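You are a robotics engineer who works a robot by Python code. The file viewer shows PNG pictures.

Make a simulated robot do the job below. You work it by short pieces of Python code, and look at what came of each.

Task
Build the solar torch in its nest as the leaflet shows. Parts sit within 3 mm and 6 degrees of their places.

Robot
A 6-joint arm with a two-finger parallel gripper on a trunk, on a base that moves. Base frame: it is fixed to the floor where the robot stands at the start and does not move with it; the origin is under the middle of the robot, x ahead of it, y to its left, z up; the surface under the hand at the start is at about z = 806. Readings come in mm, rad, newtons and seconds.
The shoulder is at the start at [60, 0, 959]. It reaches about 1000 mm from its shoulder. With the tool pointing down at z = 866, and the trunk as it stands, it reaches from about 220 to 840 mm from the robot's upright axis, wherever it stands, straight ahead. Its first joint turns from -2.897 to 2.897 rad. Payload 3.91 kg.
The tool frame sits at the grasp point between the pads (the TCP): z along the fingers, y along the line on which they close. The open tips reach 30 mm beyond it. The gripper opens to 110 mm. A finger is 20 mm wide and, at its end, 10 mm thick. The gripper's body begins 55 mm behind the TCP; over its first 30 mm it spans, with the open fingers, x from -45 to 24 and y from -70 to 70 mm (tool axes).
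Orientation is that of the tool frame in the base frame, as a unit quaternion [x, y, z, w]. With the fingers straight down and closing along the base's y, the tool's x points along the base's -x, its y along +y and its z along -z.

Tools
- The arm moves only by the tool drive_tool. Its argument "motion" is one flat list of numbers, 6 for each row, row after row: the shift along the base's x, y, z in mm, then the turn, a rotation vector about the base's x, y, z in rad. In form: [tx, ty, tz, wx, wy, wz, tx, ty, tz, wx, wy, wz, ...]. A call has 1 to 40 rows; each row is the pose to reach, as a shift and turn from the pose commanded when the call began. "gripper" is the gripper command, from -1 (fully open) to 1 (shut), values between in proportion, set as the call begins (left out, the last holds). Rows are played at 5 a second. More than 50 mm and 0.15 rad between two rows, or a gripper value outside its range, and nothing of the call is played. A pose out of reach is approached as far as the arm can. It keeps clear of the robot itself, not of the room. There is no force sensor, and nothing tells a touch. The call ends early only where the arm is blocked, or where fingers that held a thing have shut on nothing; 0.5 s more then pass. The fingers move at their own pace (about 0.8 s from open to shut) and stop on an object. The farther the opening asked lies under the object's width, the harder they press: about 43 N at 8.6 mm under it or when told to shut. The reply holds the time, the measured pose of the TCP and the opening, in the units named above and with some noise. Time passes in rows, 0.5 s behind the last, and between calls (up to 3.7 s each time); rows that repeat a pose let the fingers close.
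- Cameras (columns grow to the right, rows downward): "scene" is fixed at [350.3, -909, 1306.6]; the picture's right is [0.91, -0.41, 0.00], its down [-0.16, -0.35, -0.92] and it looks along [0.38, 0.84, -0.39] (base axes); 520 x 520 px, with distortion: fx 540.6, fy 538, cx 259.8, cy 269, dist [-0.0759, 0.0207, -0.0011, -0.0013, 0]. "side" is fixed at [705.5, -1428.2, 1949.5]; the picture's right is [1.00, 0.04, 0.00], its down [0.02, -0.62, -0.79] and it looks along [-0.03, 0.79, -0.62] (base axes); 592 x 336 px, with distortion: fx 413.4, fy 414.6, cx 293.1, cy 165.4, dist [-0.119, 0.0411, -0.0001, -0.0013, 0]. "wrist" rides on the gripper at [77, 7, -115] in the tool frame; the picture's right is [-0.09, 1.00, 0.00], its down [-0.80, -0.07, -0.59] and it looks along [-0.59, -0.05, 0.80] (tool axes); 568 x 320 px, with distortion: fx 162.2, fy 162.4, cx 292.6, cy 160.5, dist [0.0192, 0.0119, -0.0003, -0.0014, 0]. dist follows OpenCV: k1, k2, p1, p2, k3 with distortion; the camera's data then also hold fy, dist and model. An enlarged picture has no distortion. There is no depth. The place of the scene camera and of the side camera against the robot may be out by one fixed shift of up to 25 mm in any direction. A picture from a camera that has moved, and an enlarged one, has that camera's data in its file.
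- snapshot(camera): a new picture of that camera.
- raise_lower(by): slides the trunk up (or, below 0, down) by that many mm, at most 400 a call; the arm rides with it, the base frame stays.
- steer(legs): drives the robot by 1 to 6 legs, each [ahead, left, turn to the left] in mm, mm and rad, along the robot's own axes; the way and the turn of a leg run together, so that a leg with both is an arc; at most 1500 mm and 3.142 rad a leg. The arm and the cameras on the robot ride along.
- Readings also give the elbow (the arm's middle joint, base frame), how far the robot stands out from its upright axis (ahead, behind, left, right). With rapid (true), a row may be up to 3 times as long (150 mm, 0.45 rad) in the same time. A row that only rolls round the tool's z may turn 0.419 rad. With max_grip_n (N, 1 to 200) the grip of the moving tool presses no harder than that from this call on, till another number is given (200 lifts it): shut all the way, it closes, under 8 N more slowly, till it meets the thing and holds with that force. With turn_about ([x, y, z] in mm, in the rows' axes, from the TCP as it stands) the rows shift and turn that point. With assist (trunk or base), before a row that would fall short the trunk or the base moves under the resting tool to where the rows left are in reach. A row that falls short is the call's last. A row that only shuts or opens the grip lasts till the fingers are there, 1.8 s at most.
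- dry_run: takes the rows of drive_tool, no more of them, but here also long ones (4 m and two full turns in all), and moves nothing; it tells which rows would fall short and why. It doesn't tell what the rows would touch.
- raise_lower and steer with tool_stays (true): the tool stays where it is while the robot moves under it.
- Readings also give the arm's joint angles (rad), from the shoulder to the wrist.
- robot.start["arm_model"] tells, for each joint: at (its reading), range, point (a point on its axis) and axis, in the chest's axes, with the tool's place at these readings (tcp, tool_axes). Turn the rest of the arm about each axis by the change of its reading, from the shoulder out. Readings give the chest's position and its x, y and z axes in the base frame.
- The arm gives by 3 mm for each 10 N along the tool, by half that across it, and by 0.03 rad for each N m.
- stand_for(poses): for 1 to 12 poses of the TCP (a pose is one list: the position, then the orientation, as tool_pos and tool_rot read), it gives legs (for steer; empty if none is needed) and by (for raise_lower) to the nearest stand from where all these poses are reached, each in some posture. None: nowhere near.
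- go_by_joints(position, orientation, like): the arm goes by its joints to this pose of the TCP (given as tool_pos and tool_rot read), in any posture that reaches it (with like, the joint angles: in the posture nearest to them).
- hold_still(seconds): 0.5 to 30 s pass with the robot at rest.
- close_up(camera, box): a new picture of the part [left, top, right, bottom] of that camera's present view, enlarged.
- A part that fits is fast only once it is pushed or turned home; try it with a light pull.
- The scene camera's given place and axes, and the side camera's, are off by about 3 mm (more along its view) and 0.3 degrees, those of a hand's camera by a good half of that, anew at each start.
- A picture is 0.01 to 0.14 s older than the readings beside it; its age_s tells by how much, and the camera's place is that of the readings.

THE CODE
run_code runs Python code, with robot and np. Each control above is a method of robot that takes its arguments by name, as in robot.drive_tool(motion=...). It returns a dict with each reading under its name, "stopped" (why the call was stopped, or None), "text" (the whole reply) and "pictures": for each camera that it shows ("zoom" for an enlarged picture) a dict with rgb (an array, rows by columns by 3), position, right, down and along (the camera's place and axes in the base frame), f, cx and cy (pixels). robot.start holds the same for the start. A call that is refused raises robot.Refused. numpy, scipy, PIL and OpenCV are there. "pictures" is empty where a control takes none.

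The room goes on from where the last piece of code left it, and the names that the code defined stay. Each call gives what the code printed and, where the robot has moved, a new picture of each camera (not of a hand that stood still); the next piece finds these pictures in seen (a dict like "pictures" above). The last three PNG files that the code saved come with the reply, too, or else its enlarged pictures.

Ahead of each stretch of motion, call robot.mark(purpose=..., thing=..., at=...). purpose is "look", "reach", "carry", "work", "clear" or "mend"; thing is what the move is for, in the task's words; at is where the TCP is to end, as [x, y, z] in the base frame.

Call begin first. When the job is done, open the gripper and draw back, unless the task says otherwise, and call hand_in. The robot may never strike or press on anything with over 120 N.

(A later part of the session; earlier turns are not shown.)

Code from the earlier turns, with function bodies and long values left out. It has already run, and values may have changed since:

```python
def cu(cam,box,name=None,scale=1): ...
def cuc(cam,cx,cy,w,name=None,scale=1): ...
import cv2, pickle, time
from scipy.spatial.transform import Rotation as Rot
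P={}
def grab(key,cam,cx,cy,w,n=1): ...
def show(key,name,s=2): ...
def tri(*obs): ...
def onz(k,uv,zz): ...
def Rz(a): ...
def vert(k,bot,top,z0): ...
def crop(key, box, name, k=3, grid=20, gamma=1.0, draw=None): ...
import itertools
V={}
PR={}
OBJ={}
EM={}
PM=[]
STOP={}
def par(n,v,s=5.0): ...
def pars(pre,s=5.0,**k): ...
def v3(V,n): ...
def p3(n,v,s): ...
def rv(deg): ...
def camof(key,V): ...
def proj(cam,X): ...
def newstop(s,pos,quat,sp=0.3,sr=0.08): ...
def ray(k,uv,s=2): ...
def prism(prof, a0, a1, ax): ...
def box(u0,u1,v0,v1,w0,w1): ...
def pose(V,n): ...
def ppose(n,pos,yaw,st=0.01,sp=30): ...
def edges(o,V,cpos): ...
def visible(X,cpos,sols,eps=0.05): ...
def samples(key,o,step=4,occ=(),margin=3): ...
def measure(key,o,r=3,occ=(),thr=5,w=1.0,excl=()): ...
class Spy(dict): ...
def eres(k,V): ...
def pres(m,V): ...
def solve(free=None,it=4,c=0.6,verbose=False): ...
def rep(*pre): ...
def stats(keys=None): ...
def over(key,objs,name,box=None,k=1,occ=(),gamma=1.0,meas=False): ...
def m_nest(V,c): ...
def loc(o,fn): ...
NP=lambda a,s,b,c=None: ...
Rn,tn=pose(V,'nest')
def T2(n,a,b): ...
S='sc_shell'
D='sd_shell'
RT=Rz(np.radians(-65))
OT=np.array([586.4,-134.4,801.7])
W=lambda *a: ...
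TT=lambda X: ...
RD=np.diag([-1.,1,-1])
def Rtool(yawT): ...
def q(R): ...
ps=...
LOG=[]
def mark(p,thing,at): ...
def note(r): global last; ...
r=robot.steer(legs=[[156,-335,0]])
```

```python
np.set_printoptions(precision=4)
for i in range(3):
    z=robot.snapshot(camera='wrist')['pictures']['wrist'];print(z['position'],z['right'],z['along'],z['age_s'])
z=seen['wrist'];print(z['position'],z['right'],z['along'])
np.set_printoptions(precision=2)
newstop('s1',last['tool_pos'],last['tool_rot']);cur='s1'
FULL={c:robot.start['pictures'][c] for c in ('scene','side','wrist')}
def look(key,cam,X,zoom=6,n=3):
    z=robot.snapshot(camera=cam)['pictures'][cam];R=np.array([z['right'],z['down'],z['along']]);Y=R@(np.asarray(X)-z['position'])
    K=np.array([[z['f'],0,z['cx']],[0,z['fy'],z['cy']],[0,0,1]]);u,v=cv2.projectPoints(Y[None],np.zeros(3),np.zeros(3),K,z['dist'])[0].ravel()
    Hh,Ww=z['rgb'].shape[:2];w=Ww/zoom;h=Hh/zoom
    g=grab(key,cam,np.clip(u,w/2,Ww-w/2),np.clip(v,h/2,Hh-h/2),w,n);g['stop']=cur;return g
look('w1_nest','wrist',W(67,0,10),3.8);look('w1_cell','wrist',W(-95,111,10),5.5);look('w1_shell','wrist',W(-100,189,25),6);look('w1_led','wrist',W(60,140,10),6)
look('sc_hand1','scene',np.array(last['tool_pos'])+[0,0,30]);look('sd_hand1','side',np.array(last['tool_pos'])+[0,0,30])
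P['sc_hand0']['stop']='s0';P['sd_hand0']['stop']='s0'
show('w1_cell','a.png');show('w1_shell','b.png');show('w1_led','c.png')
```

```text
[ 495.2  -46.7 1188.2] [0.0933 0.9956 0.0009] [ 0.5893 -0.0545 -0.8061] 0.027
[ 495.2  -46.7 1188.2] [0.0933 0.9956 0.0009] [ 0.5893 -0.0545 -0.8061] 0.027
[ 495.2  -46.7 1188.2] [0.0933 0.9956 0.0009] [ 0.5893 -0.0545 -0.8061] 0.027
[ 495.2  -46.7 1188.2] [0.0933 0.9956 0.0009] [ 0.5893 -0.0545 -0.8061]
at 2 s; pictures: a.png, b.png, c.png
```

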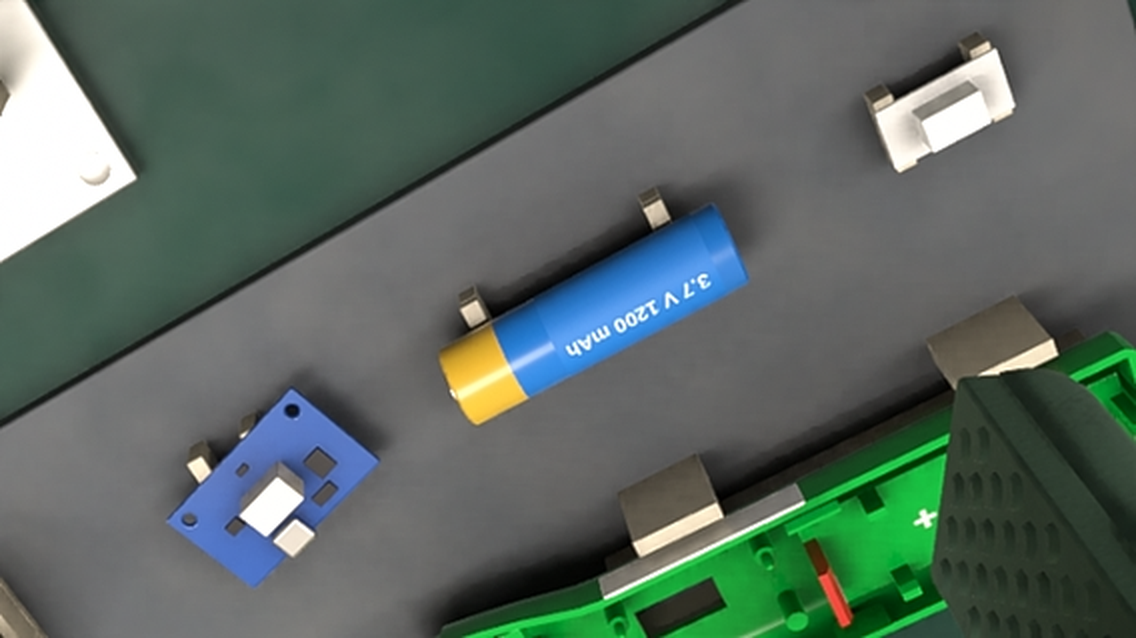

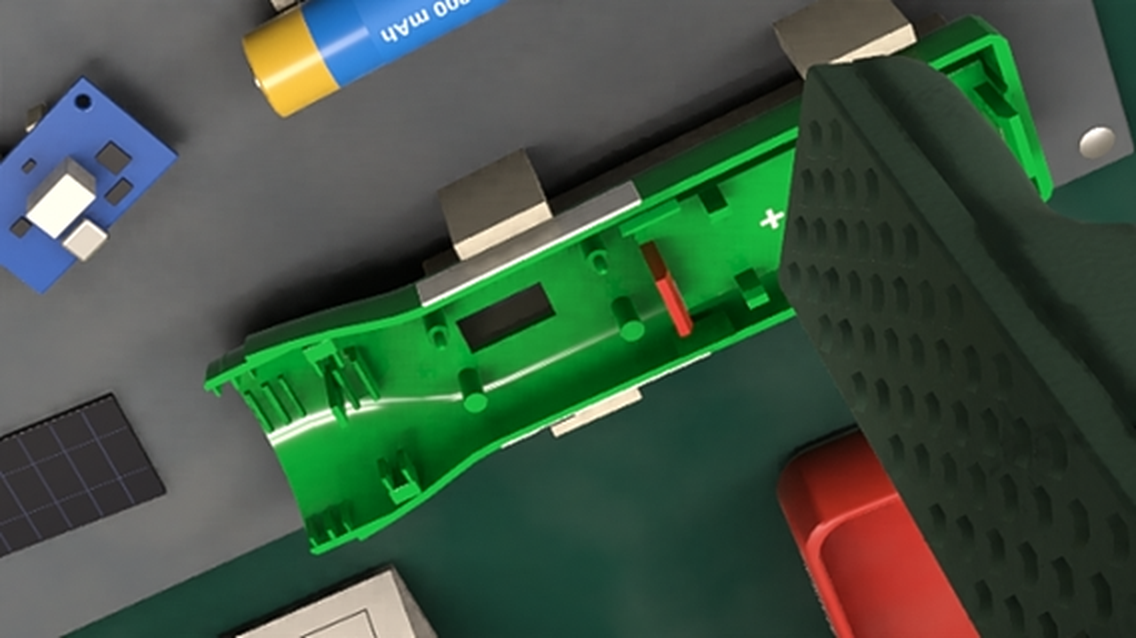

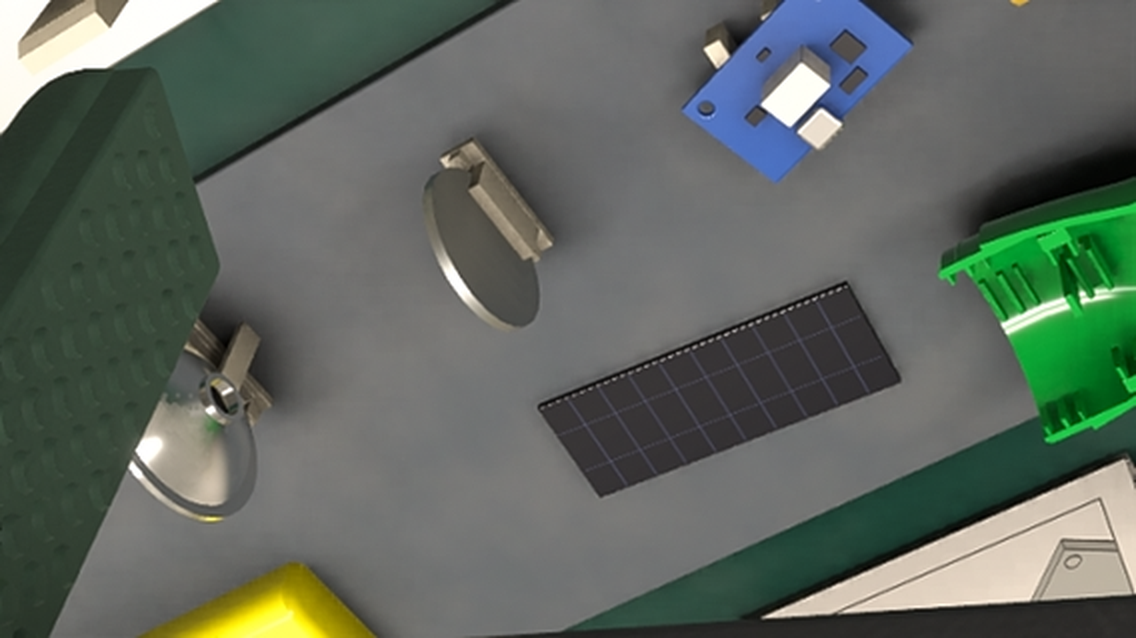

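```python
def poseT(V,n):
    R,t=pose(V,n);return RT@R,RT@t+OT
def circ(c2,R,a,ax,n=48,a0=0,a1=2*np.pi):
    th=np.linspace(a0,a1,n+1);Rr=R/np.cos((a1-a0)/n/2)**0.7;p=np.insert(np.array(c2)+Rr*np.stack([np.cos(th),np.sin(th)],1),ax,a,1);return np.stack([p[:-1],p[1:]],1)
def sil(c2,R,a0,a1,ax,c):
    d=np.delete(c,ax)-c2;L=np.linalg.norm(d);b=np.arctan2(d[1],d[0]);h=np.arccos(min(R/L,1));p=np.array(c2)+R*np.array([[np.cos(b+h),np.sin(b+h)],[np.cos(b-h),np.sin(b-h)]])
    return np.stack([np.insert(p,ax,a0,1),np.insert(p,ax,a1,1)],1)
def cyl(c2,R,a0,a1,ax,c,n=48): return np.concatenate([circ(c2,R,a0,ax,n),circ(c2,R,a1,ax,n),sil(c2,R,a0,a1,ax,c)])
def line(*p): p=np.array(p,float);return np.stack([p[:-1],p[1:]],1)
def rect(u0,u1,v0,v1,w): return line((u0,v0,w),(u1,v0,w),(u1,v1,w),(u0,v1,w),(u0,v0,w))
def addT(n,m,pos,yaw,st=0.01): ppose(n,pos,yaw,st);OBJ[n]=(m,lambda V:poseT(V,n))
def G(V,p): return lambda n:V[p+'.'+n]
def m_tray(V,c): g=G(V,'TR');return [box(0,g('l'),0,g('w'),-g('t'),0)],[]
pars('TR',l=603,w=154,t=5.5);addT('tray',m_tray,[-214.6,74.3,-0.5],0)
def m_panel(V,c): g=G(V,'PN');return [box(-g('l'),g('l'),-g('w'),g('w'),-g('t'),0)],[]
pars('PN',l=41.7,w=15.5,t=2.3);addT('panel',m_panel,[48.5,182.4,1.7],-4.9)
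def m_pcb(V,c):
    g=G(V,'PC');return [box(-g('l'),g('l'),-g('w'),g('w'),-g('t'),0),box(g('b0'),g('b1'),g('bv0'),g('bv1'),0,g('bh'))],[circ((g(h),g('hv')),g('hr'),0,2,12) for h in('h0','h1')]
pars('PC',2,l=21.8,w=12.8,t=1.5,b0=-6.5,b1=6.5,bv0=-4,bv1=4,bh=9,h0=-18,h1=18,hv=-10,hr=1.8);addT('pcb',m_pcb,[-14,115.7,10],20)
def m_slider(V,c):
    g=G(V,'SL');return [box(-g('l'),g('l'),-g('w'),g('w'),-g('t'),0),box(-g('bl'),g('bl'),-g('bw'),g('bw'),0,g('bh'))],[]
pars('SL',2,l=13,w=7,t=1.2,bl=6,bw=4,bh=8.5);addT('slider',m_slider,[-174,110.5,9.3],0)
def m_cell(V,c):
    g=G(V,'CE');return [np.concatenate([circ((0,0),g('re'),-g('l'),0),circ((0,0),g('re'),g('l'),0),circ((0,0),g('r'),g('y'),0),sil((0,0),g('r'),-g('l')+1,g('l')-1,0,c)])],[circ((0,0),g('nr'),g('nl'),0,16)]
pars('CE',2,r=9.2,re=9,l=32,y=17,nr=3.3,nl=33.2);addT('cell',m_cell,[-94.7,111.4,15],0)
def m_shell(V,c):
    g=G(V,'SH');S=[];L=[]
    S.append(prism([(g('r0'),g('fl')),(g('r1'),g('fl')),(g('r1'),g('rh')),(g('r0')+g('rcu'),g('rh')),(g('r0'),g('rh')-g('rc'))],-g('rv'),g('rv'),1))
    S.append(prism([(g('t1'),g('fl')),(g('t0'),g('fl')),(g('t0'),g('rh')),(g('t1')-g('rcu'),g('rh')),(g('t1'),g('rh')-g('rc'))],-g('rv'),g('rv'),1))
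    for s in(-1,1):
        S.append(box(g('g0'),g('g1'),s*g('vo'),s*g('gv'),g('gb'),g('gt')))
        L+=[line((5,s*g('vo'),0),(g('g0')-1,s*g('vo'),0)),line((28,s*g('vi'),0),(62,s*g('vi'),0)),line((82,s*g('vi'),0),(116,s*g('vi'),0)),line((g('L'),s*(g('R')-1.5),0),(g('L'),s*(g('R')-0.5),0)),line((g('L')-9,s*g('R'),0),(g('L')-2,s*g('R'),0))]
        for p in('p0','p1'): S.append(np.concatenate([circ((g(p),s*g('pv')),g('pr'),g('ph'),2,12),sil((g(p),s*g('pv')),g('pr'),g('ph')-9,g('ph'),2,c)]))
    L+=[line((0,-16,0),(0,16,0)),rect(g('h0'),g('h1'),-g('hv'),g('hv'),g('hw'))]
    return S,L
pars('SH',2,r0=73,r1=76,fl=-7,rh=9,rcu=1.5,rc=3,rv=8,t0=3,t1=6,g0=73.5,g1=120.5,vo=20.3,vi=18.6,gv=21.2,gb=-9,gt=0,L=167.5,R=26.5,p0=84.8,p1=120.7,pv=10,pr=2.5,ph=-4,h0=95,h1=117,hv=4.5,hw=-15)
addT('shell',m_shell,[-190.5,188.8,29.8],0,0.5)
def m_shellocc(V,c): return [box(2,120,s*18.9,s*20,-14,-0.1) for s in(-1,1)],[]
OBJ['shellocc']=(m_shellocc,OBJ['shell'][1])
def m_cradle(V,c):
    g=G(V,'CR');return [prism([(s*g('v0'),0),(s*g('v1'),0),(s*g('v1'),g('ph')),(s*(g('v0')+2),g('ph')),(s*g('v0'),g('ph')-4)],a0,a1,0) for s in(-1,1) for a0,a1 in[(0,g('a1')),(g('b0'),g('b1'))]],[]
pars('CR',2,v0=21.5,v1=27.6,ph=25,a1=20.2,b0=75.5,b1=95.7);addT('cradle',m_cradle,[-176.5,188.8,-0.5],0)
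def m_shellbody(V,c): return [box(0,125,-20.5,20.5,-14,0)],[]
OBJ['shellbody']=(m_shellbody,OBJ['shell'][1])
LP=lambda o,*p:loc(o,lambda V:p)
PM[:]=[('w1_cell',LP('pcb',-18,-10,0),(292,411),2),('w1_cell',LP('pcb',18,-10,0),(189,520),2),('w1_led',LP('panel',41.7,15.5,0),(601,497),2),('w1_cell',NP('p0',1,'pv'),(136,179),2),('w1_shell',LP('shell',84.8,10,-4),(632,328),2)]
solve(['s1.','wrist.']);rep('s1.','wrist.')
for m in PM: print(pres(m,V)[0])
over('w1_nest',['nest'],'a.png');over('w1_cell',['pcb','cell','slider','tray','cradle','shell'],'b.png');over('sc_cell',['pcb','cell','slider','tray','cradle','shell'],'c.png')
```

```text
s1. p.x=0.53(0.27) p.y=-0.61(0.27) p.z=0.24(0.29) r.x=-0.20(0.07) r.y=-0.20(0.06) r.z=-0.09(0.07)
wrist. p.x=-0.20(0.21) p.y=-0.01(0.25) p.z=0.48(0.34) r.x=-0.02(0.03) r.y=-0.01(0.03) r.z=-0.04(0.02) f=0.02(0.05)
[-2.93  1.84]
[0.03 2.23]
[-1.22  0.43]
[-2.86  3.83]
[-3.92  3.69]
at 2 s; pictures: a.png, b.png, c.png
```

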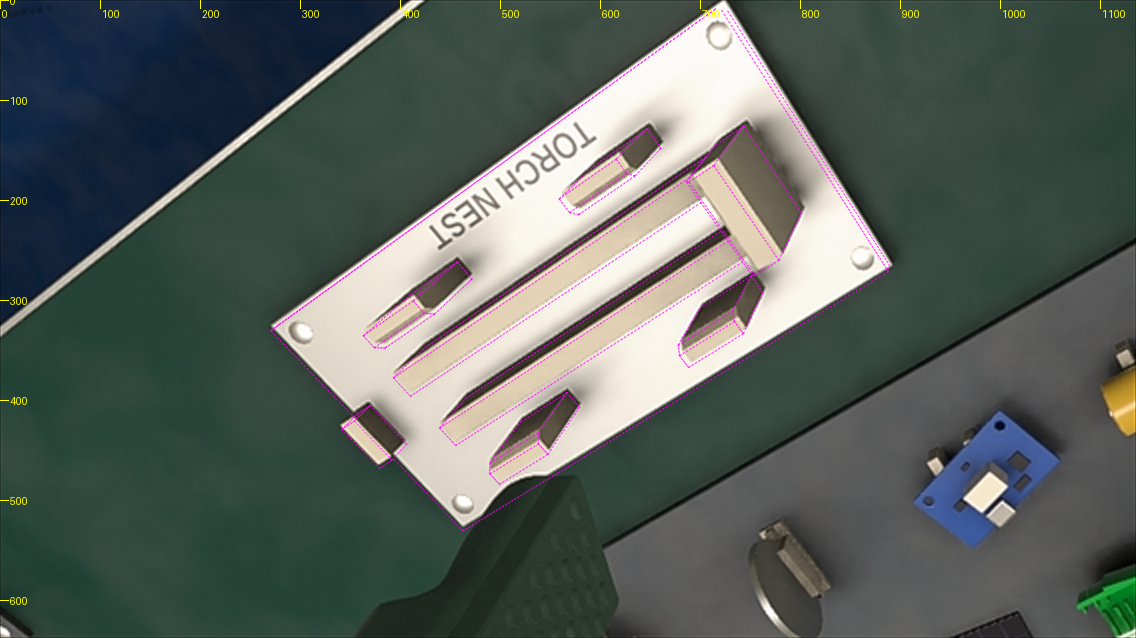

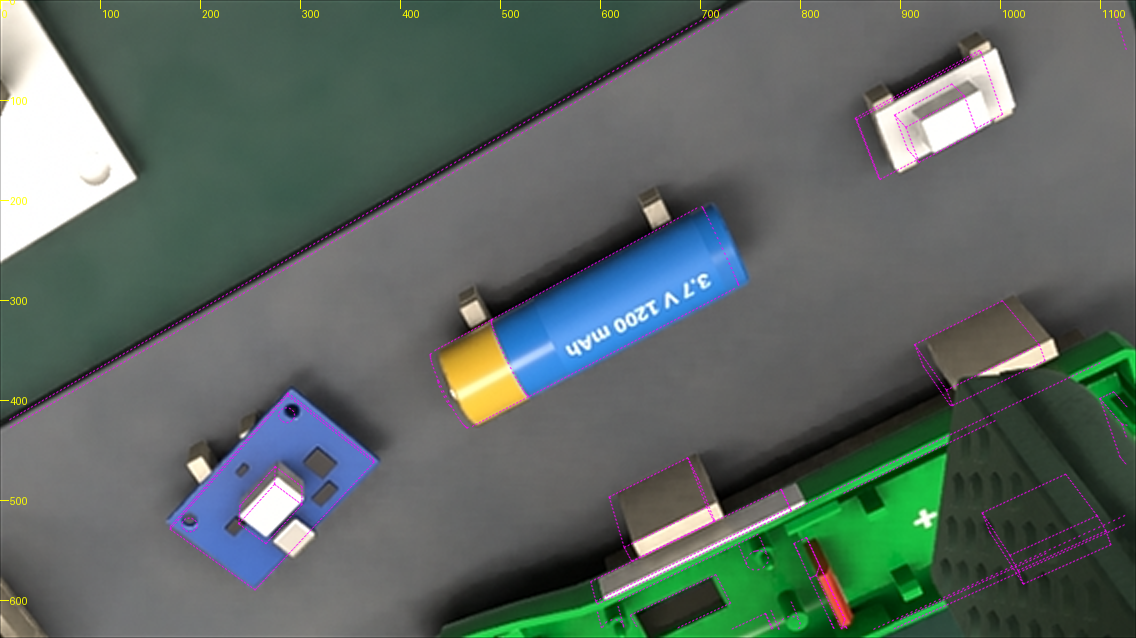

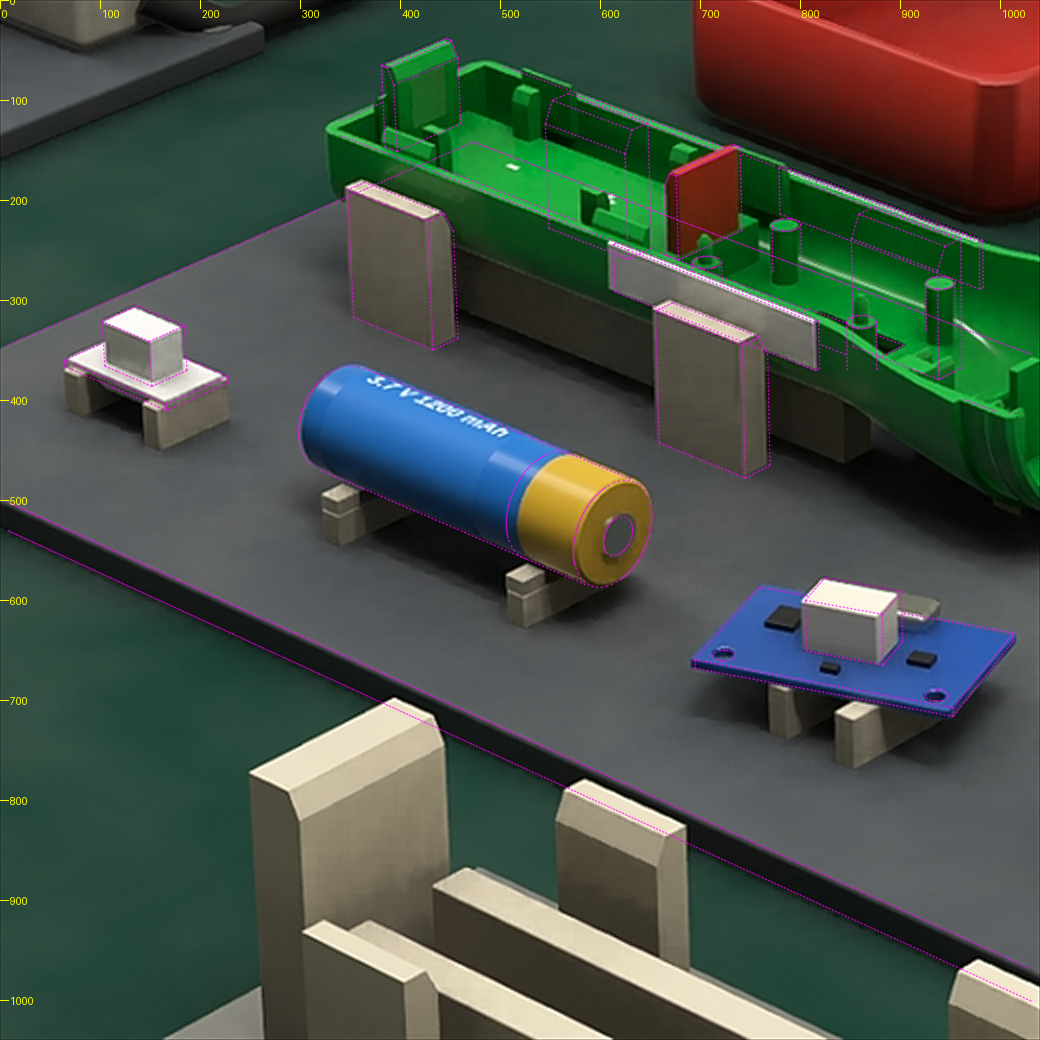

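```python
def stop_pose(V,s):
    t,R=STOP[s];return rv(v3(V,s+'.r'))@R,t+v3(V,s+'.p')
pars('F',0.5,x=10,th=9.5,xo=9.6,tipo=29.5);par('F.tip',30,0.3)
def add_hand(s,op):
    par(s+'.op',op,0.5)
    def m(V,c):
        g=G(V,'F');h=V[s+'.op']/2;S=[];L=[]
        for k in(-1,1):
            L+=[line((j*g('x'),k*h,-35),(j*g('x'),k*h,g('tip')-3)) for j in(-1,1)]+[line((-7,k*h,g('tip')),(7,k*h,g('tip')))]
        return S,L
    OBJ['hand_'+s]=(m,lambda V:stop_pose(V,s))
    def mo(V,c):
        h=V[s+'.op']/2;S=[]
        for k in(-1,1): S+=[box(-9.6,9.6,k*(h+0.05),k*(h+10),0,29.4),box(-9.6,9.6,k*(h+0.05),k*(h+16),-55,5),box(-12,12,k*(h+0.05),k*(h+20),-70,-47)]
        return S+[box(-24,24,-50,50,-110,-55)],[]
    OBJ['hocc_'+s]=(mo,lambda V:stop_pose(V,s))
    def mb(V,c):
        h=V[s+'.op']/2;S=[]
        for k in(-1,1): S+=[box(-10.8,10.8,k*(h-0.6),k*(h+11),0,30.8),box(-11.5,11.5,k*(h-0.6),k*(h+19),-55,6),box(-14,14,k*(h-0.6),k*(h+22),-70,-45)]
        return S+[box(-25,25,-52,52,-110,-54),box(-46,25,-60,60,-200,-72)],[]
    OBJ['hbig_'+s]=(mb,lambda V:stop_pose(V,s))
add_hand('s0',109.8);add_hand('s1',109.8)
PM[:]=[('w1_cell',LP('pcb',-18,-10,0),(292,411),1),('w1_cell',LP('pcb',18,-10,0),(189,520),1),('w1_led',LP('panel',41.7,15.5,0),(601,497),1),('w1_cell',NP('p0',1,'pv'),(136,179),1),('w1_shell',LP('shell',84.8,10,-4),(632,328),1),
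('w1_nest',NP('p1',-1,'pv'),(273,326),1),('w1_nest',NP('p0',1,'pv'),(892,266),1),('w1_cell',LP('slider',6,4,8.5),(935,152),1)]
JOB={}
def job(key,objs,occ=(),excl=()):
    for o in objs: JOB[(key,o)]=dict(occ=[x for x in occ if x!=o],excl=excl)
def refit(rs=(3,2,1.5),keys=None,free=None,it=2):
    for r_ in rs:
        for k,a in JOB.items():
            if keys is None or k[0] in keys or k[1] in keys or k in keys: measure(k[0],k[1],r_,**a)
        solve(free,c=max(r_/3,0.4),it=it)
for k in ('sc_cell','sd_shell'): job(k,['pcb','cell','slider']);job(k,['cradle'],['shellbody'])
for k in ('sc_shell','sd_shell'): job(k,['shell'],['shellocc','cradle'])
job('sc_led',['panel'],excl=[(200,290,310,360)]);job('sd_nest',['panel'])
job('sc_trayL',['tray'],['shellbody','cradle','nest']);job('sc_trayR',['tray'],excl=[(0,0,600,300)]);job('sd_top',['tray']);job('sd_shell',['tray'],['shellbody'],[(480,80,810,420)])
refit((4,3))
job('w1_nest',['nest','tray'],['hbig_s1']);job('w1_cell',['pcb','cell','slider','tray'],['hbig_s1']);job('w1_cell',['cradle'],['hbig_s1','shellbody']);job('w1_shell',['shell'],['hbig_s1','shellocc']);job('w1_led',['panel'])
refit((4,3));PM[:]=[];refit((2,1.5))
stats();rep('N.','nest.','shift','scene','side','wrist','pix','s0','s1','tray')
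over('sc_hand1',['hand_s1'],'a.png',occ=['hocc_s1']);over('w1_cell',['pcb','cell','slider','tray','cradle','shell','hand_s1'],'b.png');over('sd_hand1',['hand_s1'],'c.png')
```

```text
('sc_nestA', 'nest') 1297 med 0.12; ('sc_nestB', 'nest') 1219 med 0.16; ('sd_nest', 'nest') 679 med 0.12; ('w0_nest', 'nest') 1010 med 0.12; ('sc_cell', 'pcb') 242 med 0.11; ('sc_cell', 'cell') 183 med 0.15; ('sc_cell', 'slider') 105 med 0.14; ('sc_cell', 'cradle') 170 med 0.10; ('sd_shell', 'pcb') 114 med 0.16; ('sd_shell', 'cell') 137 med 0.12; ('sd_shell', 'slider') 46 med 0.19; ('sd_shell', 'cradle') 97 med 0.13; ('sc_shell', 'shell') 513 med 0.16; ('sd_shell', 'shell') 278 med 0.28; ('sc_led', 'panel') 185 med 0.15; ('sd_nest', 'panel') 95 med 0.31; ('sc_trayL', 'tray') 354 med 0.28; ('sc_trayR', 'tray') 314 med 0.38; ('sd_top', 'tray') 347 med 0.19; ('sd_shell', 'tray') 235 med 0.10; ('w1_nest', 'nest') 896 med 0.17; ('w1_nest', 'tray') 144 med 0.13; ('w1_cell', 'pcb') 198 med 0.14; ('w1_cell', 'cell') 148 med 0.14; ('w1_cell', 'slider') 120 med 0.22; ('w1_cell', 'tray') 176 med 0.07; ('w1_cell', 'cradle') 100 med 0.11; ('w1_shell', 'shell') 471 med 0.30; ('w1_led', 'panel') 169 med 0.07; 
N. p0=-22.82(0.08) p1=155.84(0.20) pv=41.44(0.05) pt=5.66(0.05) et=10.08(0.06) eh=44.94(0.06) ec=4.04(0.07) ecu=1.97(0.07) ev=14.01(0.03) r0=4.60(0.07) r1=119.13(0.15) rv0=6.04(0.02) rv1=12.91(0.02) rh=23.21(0.04) v0=21.34(0.03) v1=27.38(0.03) ph=34.99(0.05) pcv=1.94(0.03) pc=4.06(0.03) a0=14.41(0.05) a1=34.44(0.06) b0=89.25(0.12) b1=109.27(0.14) h0=148.22(0.19) h1=154.08(0.20) hv=7.91(0.03) hh=12.15(0.04)
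nest. x=582.63(1.72) y=-131.07(1.72) z=806.46(1.74) yaw=-65.19(0.07) roll=-0.00(0.01) pitch=-0.01(0.01)
shift .x=-7.81(3.03) .y=13.08(3.07) .z=-2.51(2.79)
scene .p.x=-0.01(2.15) .p.y=-2.03(2.15) .p.z=1.10(2.18) .r.x=-0.14(0.02) .r.y=0.16(0.06) .r.z=0.06(0.03) .f=-0.04(0.05)
side .p.x=-1.09(2.16) .p.y=1.88(2.13) .p.z=0.12(2.21) .r.x=0.03(0.02) .r.y=-0.09(0.06) .r.z=0.14(0.05) .f=0.01(0.05)
wrist .p.x=-0.13(1.67) .p.y=0.18(1.67) .p.z=0.16(1.67) .r.x=-0.02(0.06) .r.y=-0.14(0.07) .r.z=0.03(0.07) .f=0.01(0.05)
pix =-0.35(0.18)
s0 .p.x=-0.20(0.29) .p.y=0.15(0.29) .p.z=0.15(0.26) .r.x=-0.01(0.06) .r.y=0.01(0.06) .r.z=-0.03(0.05) .op=109.80(-1.00)
s1 .p.x=0.20(0.29) .p.y=-0.15(0.29) .p.z=-0.15(0.26) .r.x=-0.01(0.06) .r.y=-0.01(0.06) .r.z=0.00(0.06) .op=109.80(-1.00)
tray .x=-217.23(1.71) .y=71.80(1.70) .z=4.13(1.74) .yaw=-0.18(0.07) .roll=0.01(0.01) .pitch=0.01(0.01)
at 2 s; pictures: a.png, b.png, c.png
```

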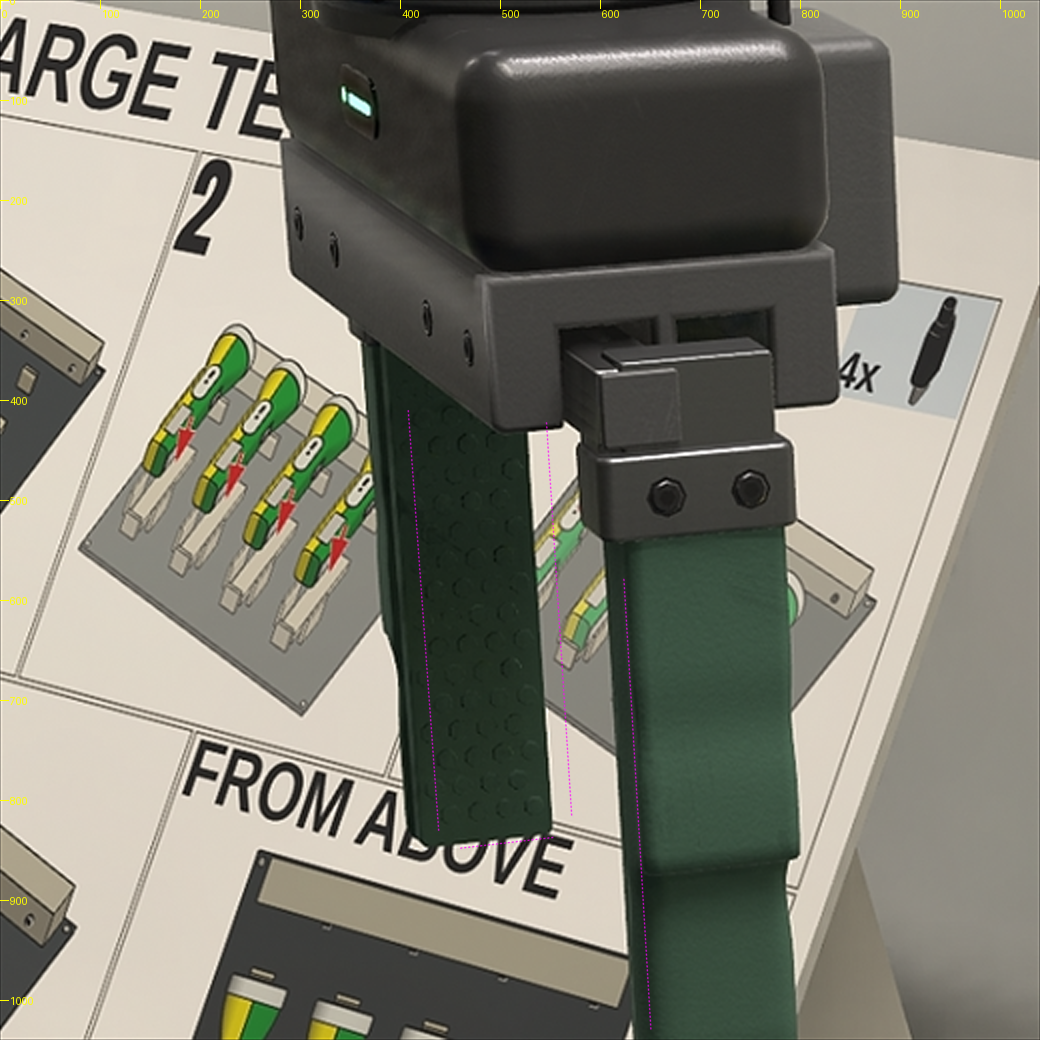

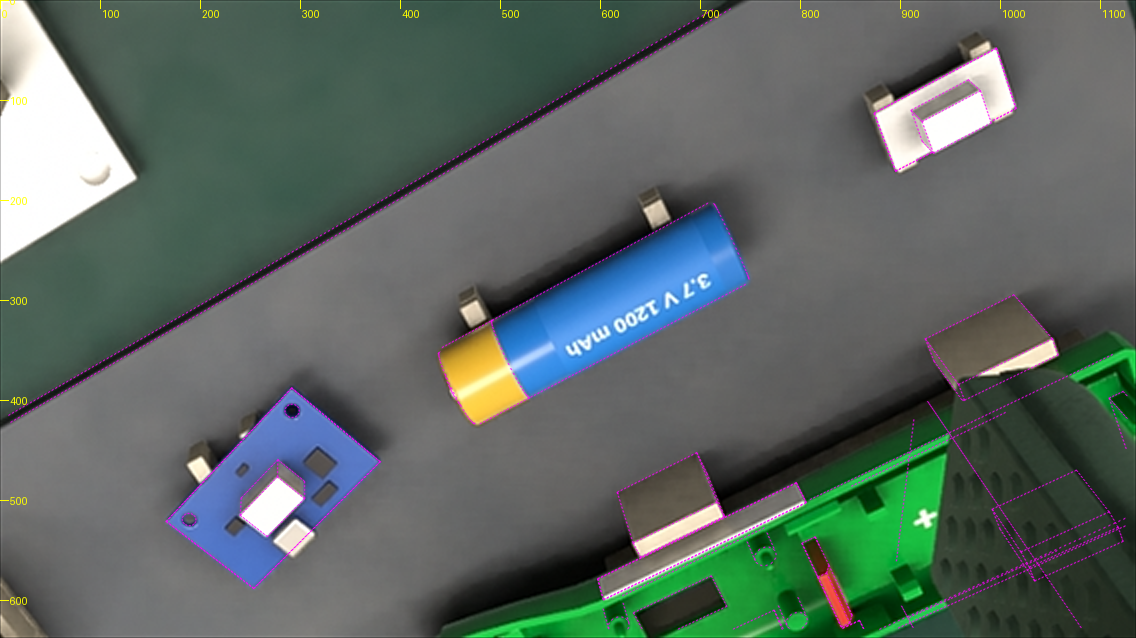

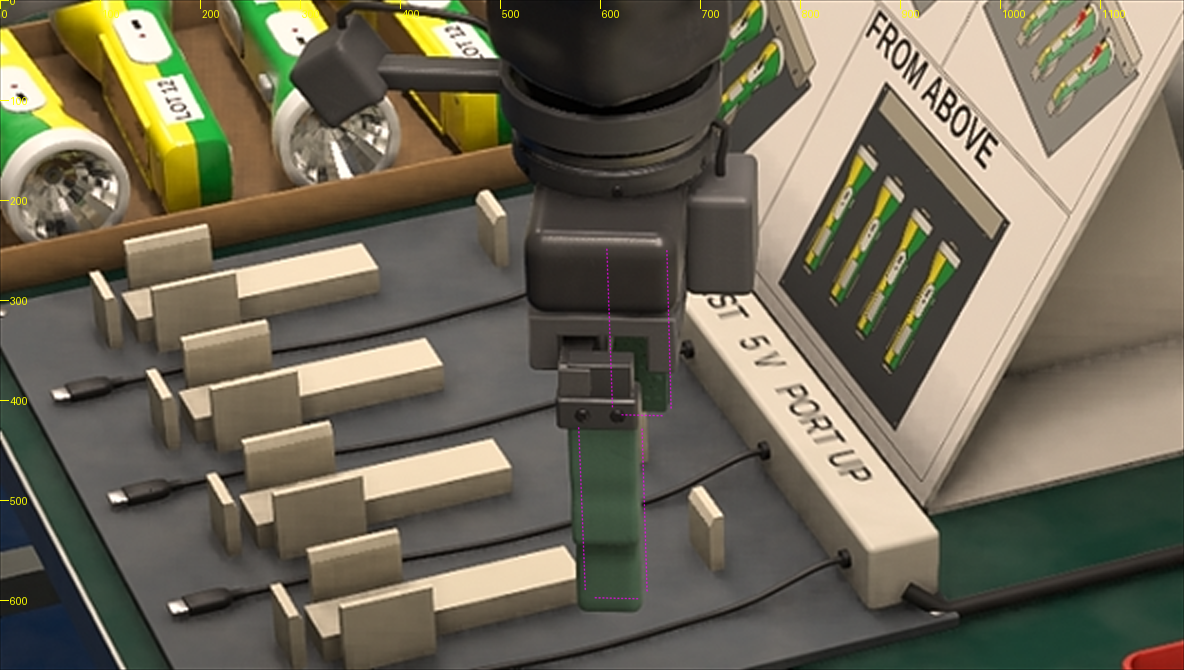

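```python
_d=np.array([p for p in itertools.product([0,0.4,1],repeat=3) if max(p)==1]);_d/=np.linalg.norm(_d,axis=1)[:,None]
_sg=np.array(list(itertools.product([-1,1],repeat=3)))
def rbox(lo,hi,r,c,axes=(0,1,2)):
    a=np.minimum(lo,hi)+r;b=np.maximum(lo,hi)-r;E=[]
    for ax in axes:
        i,j=[k for k in range(3) if k!=ax]
        for p in((a[i],a[j]),(a[i],b[j]),(b[i],a[j]),(b[i],b[j])): E.append(sil(np.array(p),r,a[ax],b[ax],ax,c))
    pts=(((a+b)/2+_sg*(b-a)/2)[:,None]+_sg[:,None]*_d[None]*r).reshape(-1,3)
    return np.concatenate(E+[np.stack([pts,pts],1)])
pars('F',1.5,bx=22,by=49,bz=-55,br=1.5,ro=2,pt=2.2)
def m_hand(V,c,s):
    g=G(V,'F');h=V[s+'.op']/2;S=[];L=[]
    for k in(-1,1):
        L+=[line((j*g('x'),k*h,-35),(j*g('x'),k*h,g('tip')-3)) for j in(-1,1)]+[line((-7,k*h,g('tip')),(7,k*h,g('tip')))]
    return S,L
def m_hand2(V,c,s):
    g=G(V,'F');h=V[s+'.op']/2;S=[];L=[];r=g('ro')
    for k in(-1,1):
        L.append(sil(np.array([k*(h+g('th')-r),g('tipo')-r]),r,-7,7,0,c))
        for j in(-1,1): L.append(sil(np.array([j*(g('xo')-r),k*(h+g('th')-r)]),r,12,g('tipo')-3,2,c))
    S.append(rbox([-g('bx'),-g('by'),-71],[g('bx'),g('by'),g('bz')],g('br'),c))
    return S,L
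def m_hocc(V,c,s):
    g=G(V,'F');h=V[s+'.op']/2;S=[]
    for k in(-1,1): S+=[rbox([-g('xo'),k*(h+0.1),0],[g('xo'),k*(h+g('th')),g('tipo')],g('ro'),c,()),box(-g('x'),g('x'),k*h,k*(h+2),-55,g('tip')),box(-10.3,10.3,k*(h+3),k*(h+17),-55,7),box(-13,13,k*(h+0.05),k*(h+20),-70,-36)]
    return S+[box(-g('bx')+1,g('bx')-1,-g('by')+1,g('by')-1,-80,g('bz')-1),box(-24,24,-52,52,-110,-68),box(-46,0,-25,25,-110,-66),box(-14,14,-h-20,h+20,-70,-50)],[]
_add_hand=add_hand
def add_hand(s,op):
    _add_hand(s,op);pf=lambda V:stop_pose(V,s)
    OBJ['hand2_'+s]=(lambda V,c:m_hand2(V,c,s),pf);OBJ['hocc_'+s]=(lambda V,c:m_hocc(V,c,s),pf)
add_hand('s0',109.8);add_hand('s1',109.8)
def TP(x,y,z,s=None): R,t=stop_pose(V,s or cur);return R@[x,y,z]+t
look('w1_fp','wrist',TP(0,55,10),4);look('w1_fm','wrist',TP(0,-55,10),4);look('sc_hand1','scene',TP(0,-10,-12),5.5)
PM[:]=[('w1_shell',LP('hand_s1',10,54.9,30),(810,63),2),('w1_shell',LP('hand_s1',-10,54.9,30),(777,292),2),('w1_led',LP('hand_s1',10,-54.9,30),(156,66),2),('w1_led',LP('hand_s1',-10,-54.9,30),(221,267),2)]
solve();PM[:]=[]
for k in('w1_fp','w1_fm'): job(k,['hand_s1'])
refit((3,2),keys=['hand_s1'])
rep('F.','wrist','s1')
over('sc_hand1',['hand_s1','hand2_s1'],'a.png',occ=['hocc_s1'],gamma=0.7);over('w1_fp',['hand_s1','hand2_s1'],'b.png',occ=['hocc_s1'],gamma=0.7);over('w1_fm',['hand_s1','hand2_s1'],'c.png',occ=['hocc_s1'],gamma=0.7)
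```

```text
F. x=9.87(0.05) th=9.50(-1.00) xo=9.60(-1.00) tipo=29.50(-1.00) tip=29.95(0.30) bx=22.00(-1.00) by=49.00(-1.00) bz=-55.00(-1.00) br=1.50(-1.00) ro=2.00(-1.00) pt=2.20(-1.00)
wrist .p.x=-2.44(0.16) .p.y=1.00(0.23) .p.z=2.68(0.70) .r.x=-0.06(0.05) .r.y=-0.14(0.05) .r.z=-0.00(0.04) .f=0.02(0.05)
s1 .p.x=0.23(0.28) .p.y=-0.13(0.29) .p.z=-0.14(0.26) .r.x=0.01(0.04) .r.y=0.01(0.05) .r.z=-0.01(0.05) .op=110.12(0.46)
at 2 s; pictures: a.png, b.png, c.png
```

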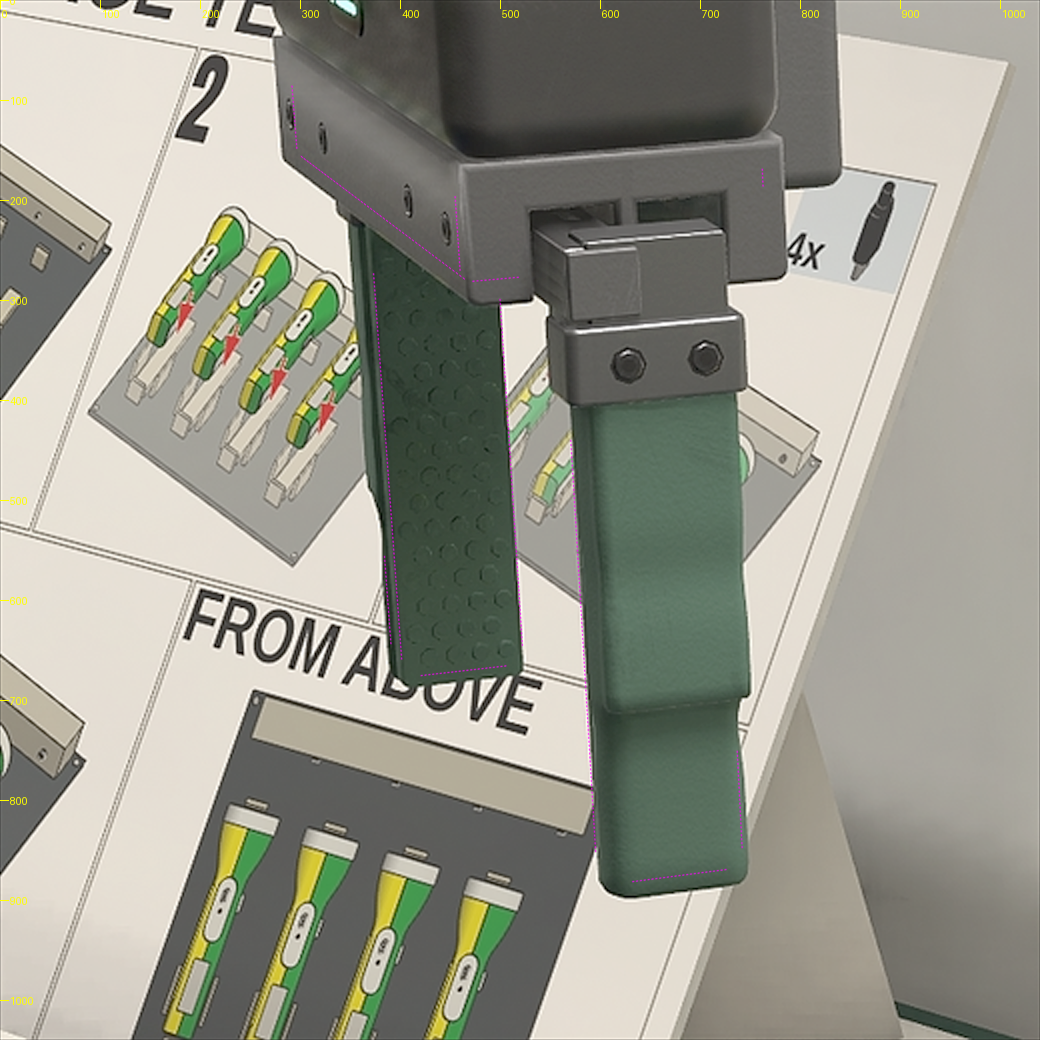

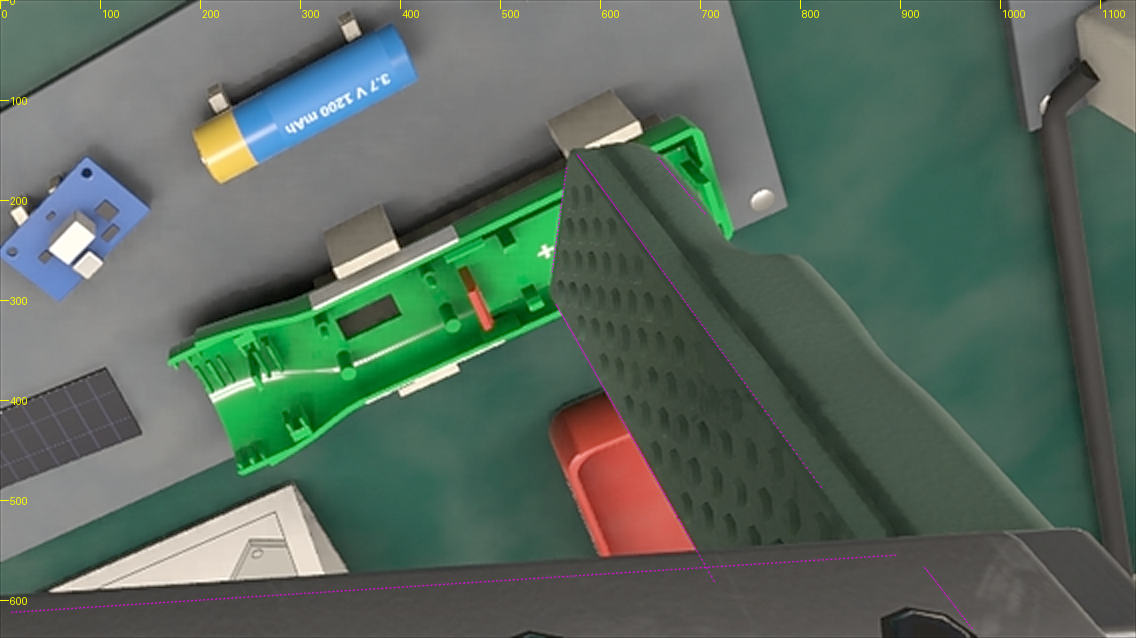

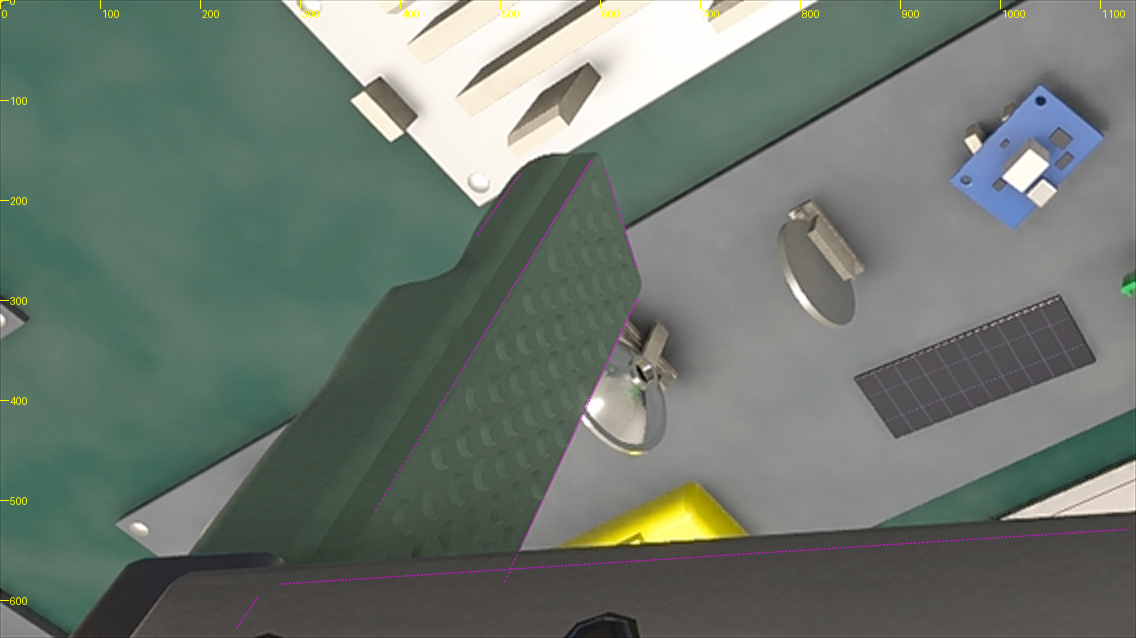

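```python
V['F.bx']=23.5;V['F.by']=52.5;V['F.bz']=-54.3;V['F.xo']=10;V['F.tipo']=30;V['F.th']=10
for n in('bx','by','bz','xo','tipo','th'):PR['F.'+n]=(V['F.'+n],PR['F.'+n][1])
def jobhand(k):
    s=P[k]['stop'];job(k,['hand_'+s,'hand2_'+s],['hocc_'+s])
for k in('sc_hand1','w1_fp','w1_fm'): jobhand(k)
refit((6,4,3),keys=['sc_hand1','w1_fp','w1_fm'])
for k in('sd_hand1','sc_hand0','sd_hand0'): jobhand(k)
refit((4,3,2),keys=['sc_hand1','w1_fp','w1_fm','sd_hand1','sc_hand0','sd_hand0']);refit((1.5,))
stats([k for k in EM if 'hand' in k[1]]);rep('F.','nest.','shift','scene','side','wrist','pix','s0','s1','tray','shell','SH','cradle','CR')
over('sc_hand1',['hand_s1','hand2_s1'],'a.png',occ=['hocc_s1'],gamma=0.7);over('w1_fp',['hand_s1','hand2_s1'],'b.png',occ=['hocc_s1'],gamma=0.7);over('sc_hand0',['hand_s0','hand2_s0'],'c.png',occ=['hocc_s0'],gamma=0.7)
```

```text
('w1_fp', 'hand_s1') 94 med 0.18; ('w1_fm', 'hand_s1') 98 med 0.09; ('sc_hand1', 'hand_s1') 153 med 0.13; ('sc_hand1', 'hand2_s1') 39 med 0.10; ('w1_fp', 'hand2_s1') 10 med 0.47; ('w1_fm', 'hand2_s1') 9 med 0.06; ('sd_hand1', 'hand_s1') 20 med 0.49; ('sd_hand1', 'hand2_s1') 26 med 0.49; ('sc_hand0', 'hand_s0') 52 med 0.61; ('sc_hand0', 'hand2_s0') 47 med 0.19; ('sd_hand0', 'hand_s0') 28 med 0.17; ('sd_hand0', 'hand2_s0') 22 med 0.79; 
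F. x=9.96(0.02) th=10.61(0.30) xo=10.20(0.05) tipo=30.04(0.26) tip=29.98(0.25) bx=23.69(0.14) by=55.12(0.51) bz=-54.38(0.31) br=5.01(0.83) ro=3.27(0.53) pt=2.20(-1.00)
nest. x=584.29(0.31) y=-133.54(0.36) z=806.71(0.43) yaw=-65.12(0.04) roll=-0.00(0.01) pitch=-0.01(0.01)
shift .x=-4.68(2.32) .y=9.26(2.52) .z=-0.63(2.27)
scene .p.x=-0.68(2.13) .p.y=-1.04(2.14) .p.z=1.20(2.16) .r.x=-0.13(0.02) .r.y=0.09(0.04) .r.z=0.03(0.02) .f=-0.05(0.04)
side .p.x=-0.24(2.13) .p.y=1.20(2.12) .p.z=-0.68(2.20) .r.x=0.00(0.02) .r.y=-0.17(0.04) .r.z=0.09(0.03) .f=0.01(0.05)
wrist .p.x=-2.36(0.09) .p.y=1.08(0.19) .p.z=0.95(0.31) .r.x=-0.14(0.04) .r.y=-0.18(0.03) .r.z=0.03(0.02) .f=-0.01(0.04)
pix =-0.58(0.17)
s0 .p.x=0.23(0.26) .p.y=0.07(0.28) .p.z=-0.07(0.22) .r.x=-0.01(0.03) .r.y=0.17(0.04) .r.z=0.03(0.04) .op=110.02(0.34)
s1 .p.x=-0.23(0.26) .p.y=-0.07(0.28) .p.z=0.06(0.22) .r.x=-0.00(0.03) .r.y=-0.04(0.04) .r.z=0.09(0.04) .op=111.32(0.15)
tray .x=-214.66(0.29) .y=72.03(0.25) .z=4.36(0.44) .yaw=-0.09(0.05) .roll=0.01(0.01) .pitch=0.01(0.01)
shell .x=-190.84(0.29) .y=185.72(0.31) .z=34.51(0.42) .yaw=-0.10(0.06) .roll=-0.12(0.07) .pitch=-0.02(0.03)
SH .r0=73.11(0.11) .r1=76.26(0.11) .fl=-6.34(0.06) .rh=9.07(0.04) .rcu=1.14(0.07) .rc=2.47(0.08) .rv=7.33(0.03) .t0=4.06(0.11) .t1=7.07(0.09) .g0=71.90(0.11) .g1=120.15(0.15) .vo=20.54(0.04) .vi=18.48(0.05) .gv=20.47(0.05) .gb=-9.15(0.06) .gt=0.36(0.04) .L=168.41(0.21) .R=26.89(0.07) .p0=84.58(0.11) .p1=120.53(0.15) .pv=9.80(0.03) .pr=2.39(0.02) .ph=-3.96(0.03) .h0=97.60(0.15) .h1=117.36(0.16) .hv=4.74(0.06) .hw=-14.48(0.06)
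cradle .x=-176.93(0.29) .y=185.80(0.31) .z=4.62(0.43) .yaw=-0.09(0.06) .roll=-0.00(0.01) .pitch=-0.00(0.01)
CR .v0=21.37(0.05) .v1=27.47(0.05) .ph=25.03(0.06) .a1=20.10(0.07) .b0=74.90(0.11) .b1=95.06(0.13)
at 2 s; pictures: a.png, b.png, c.png
```

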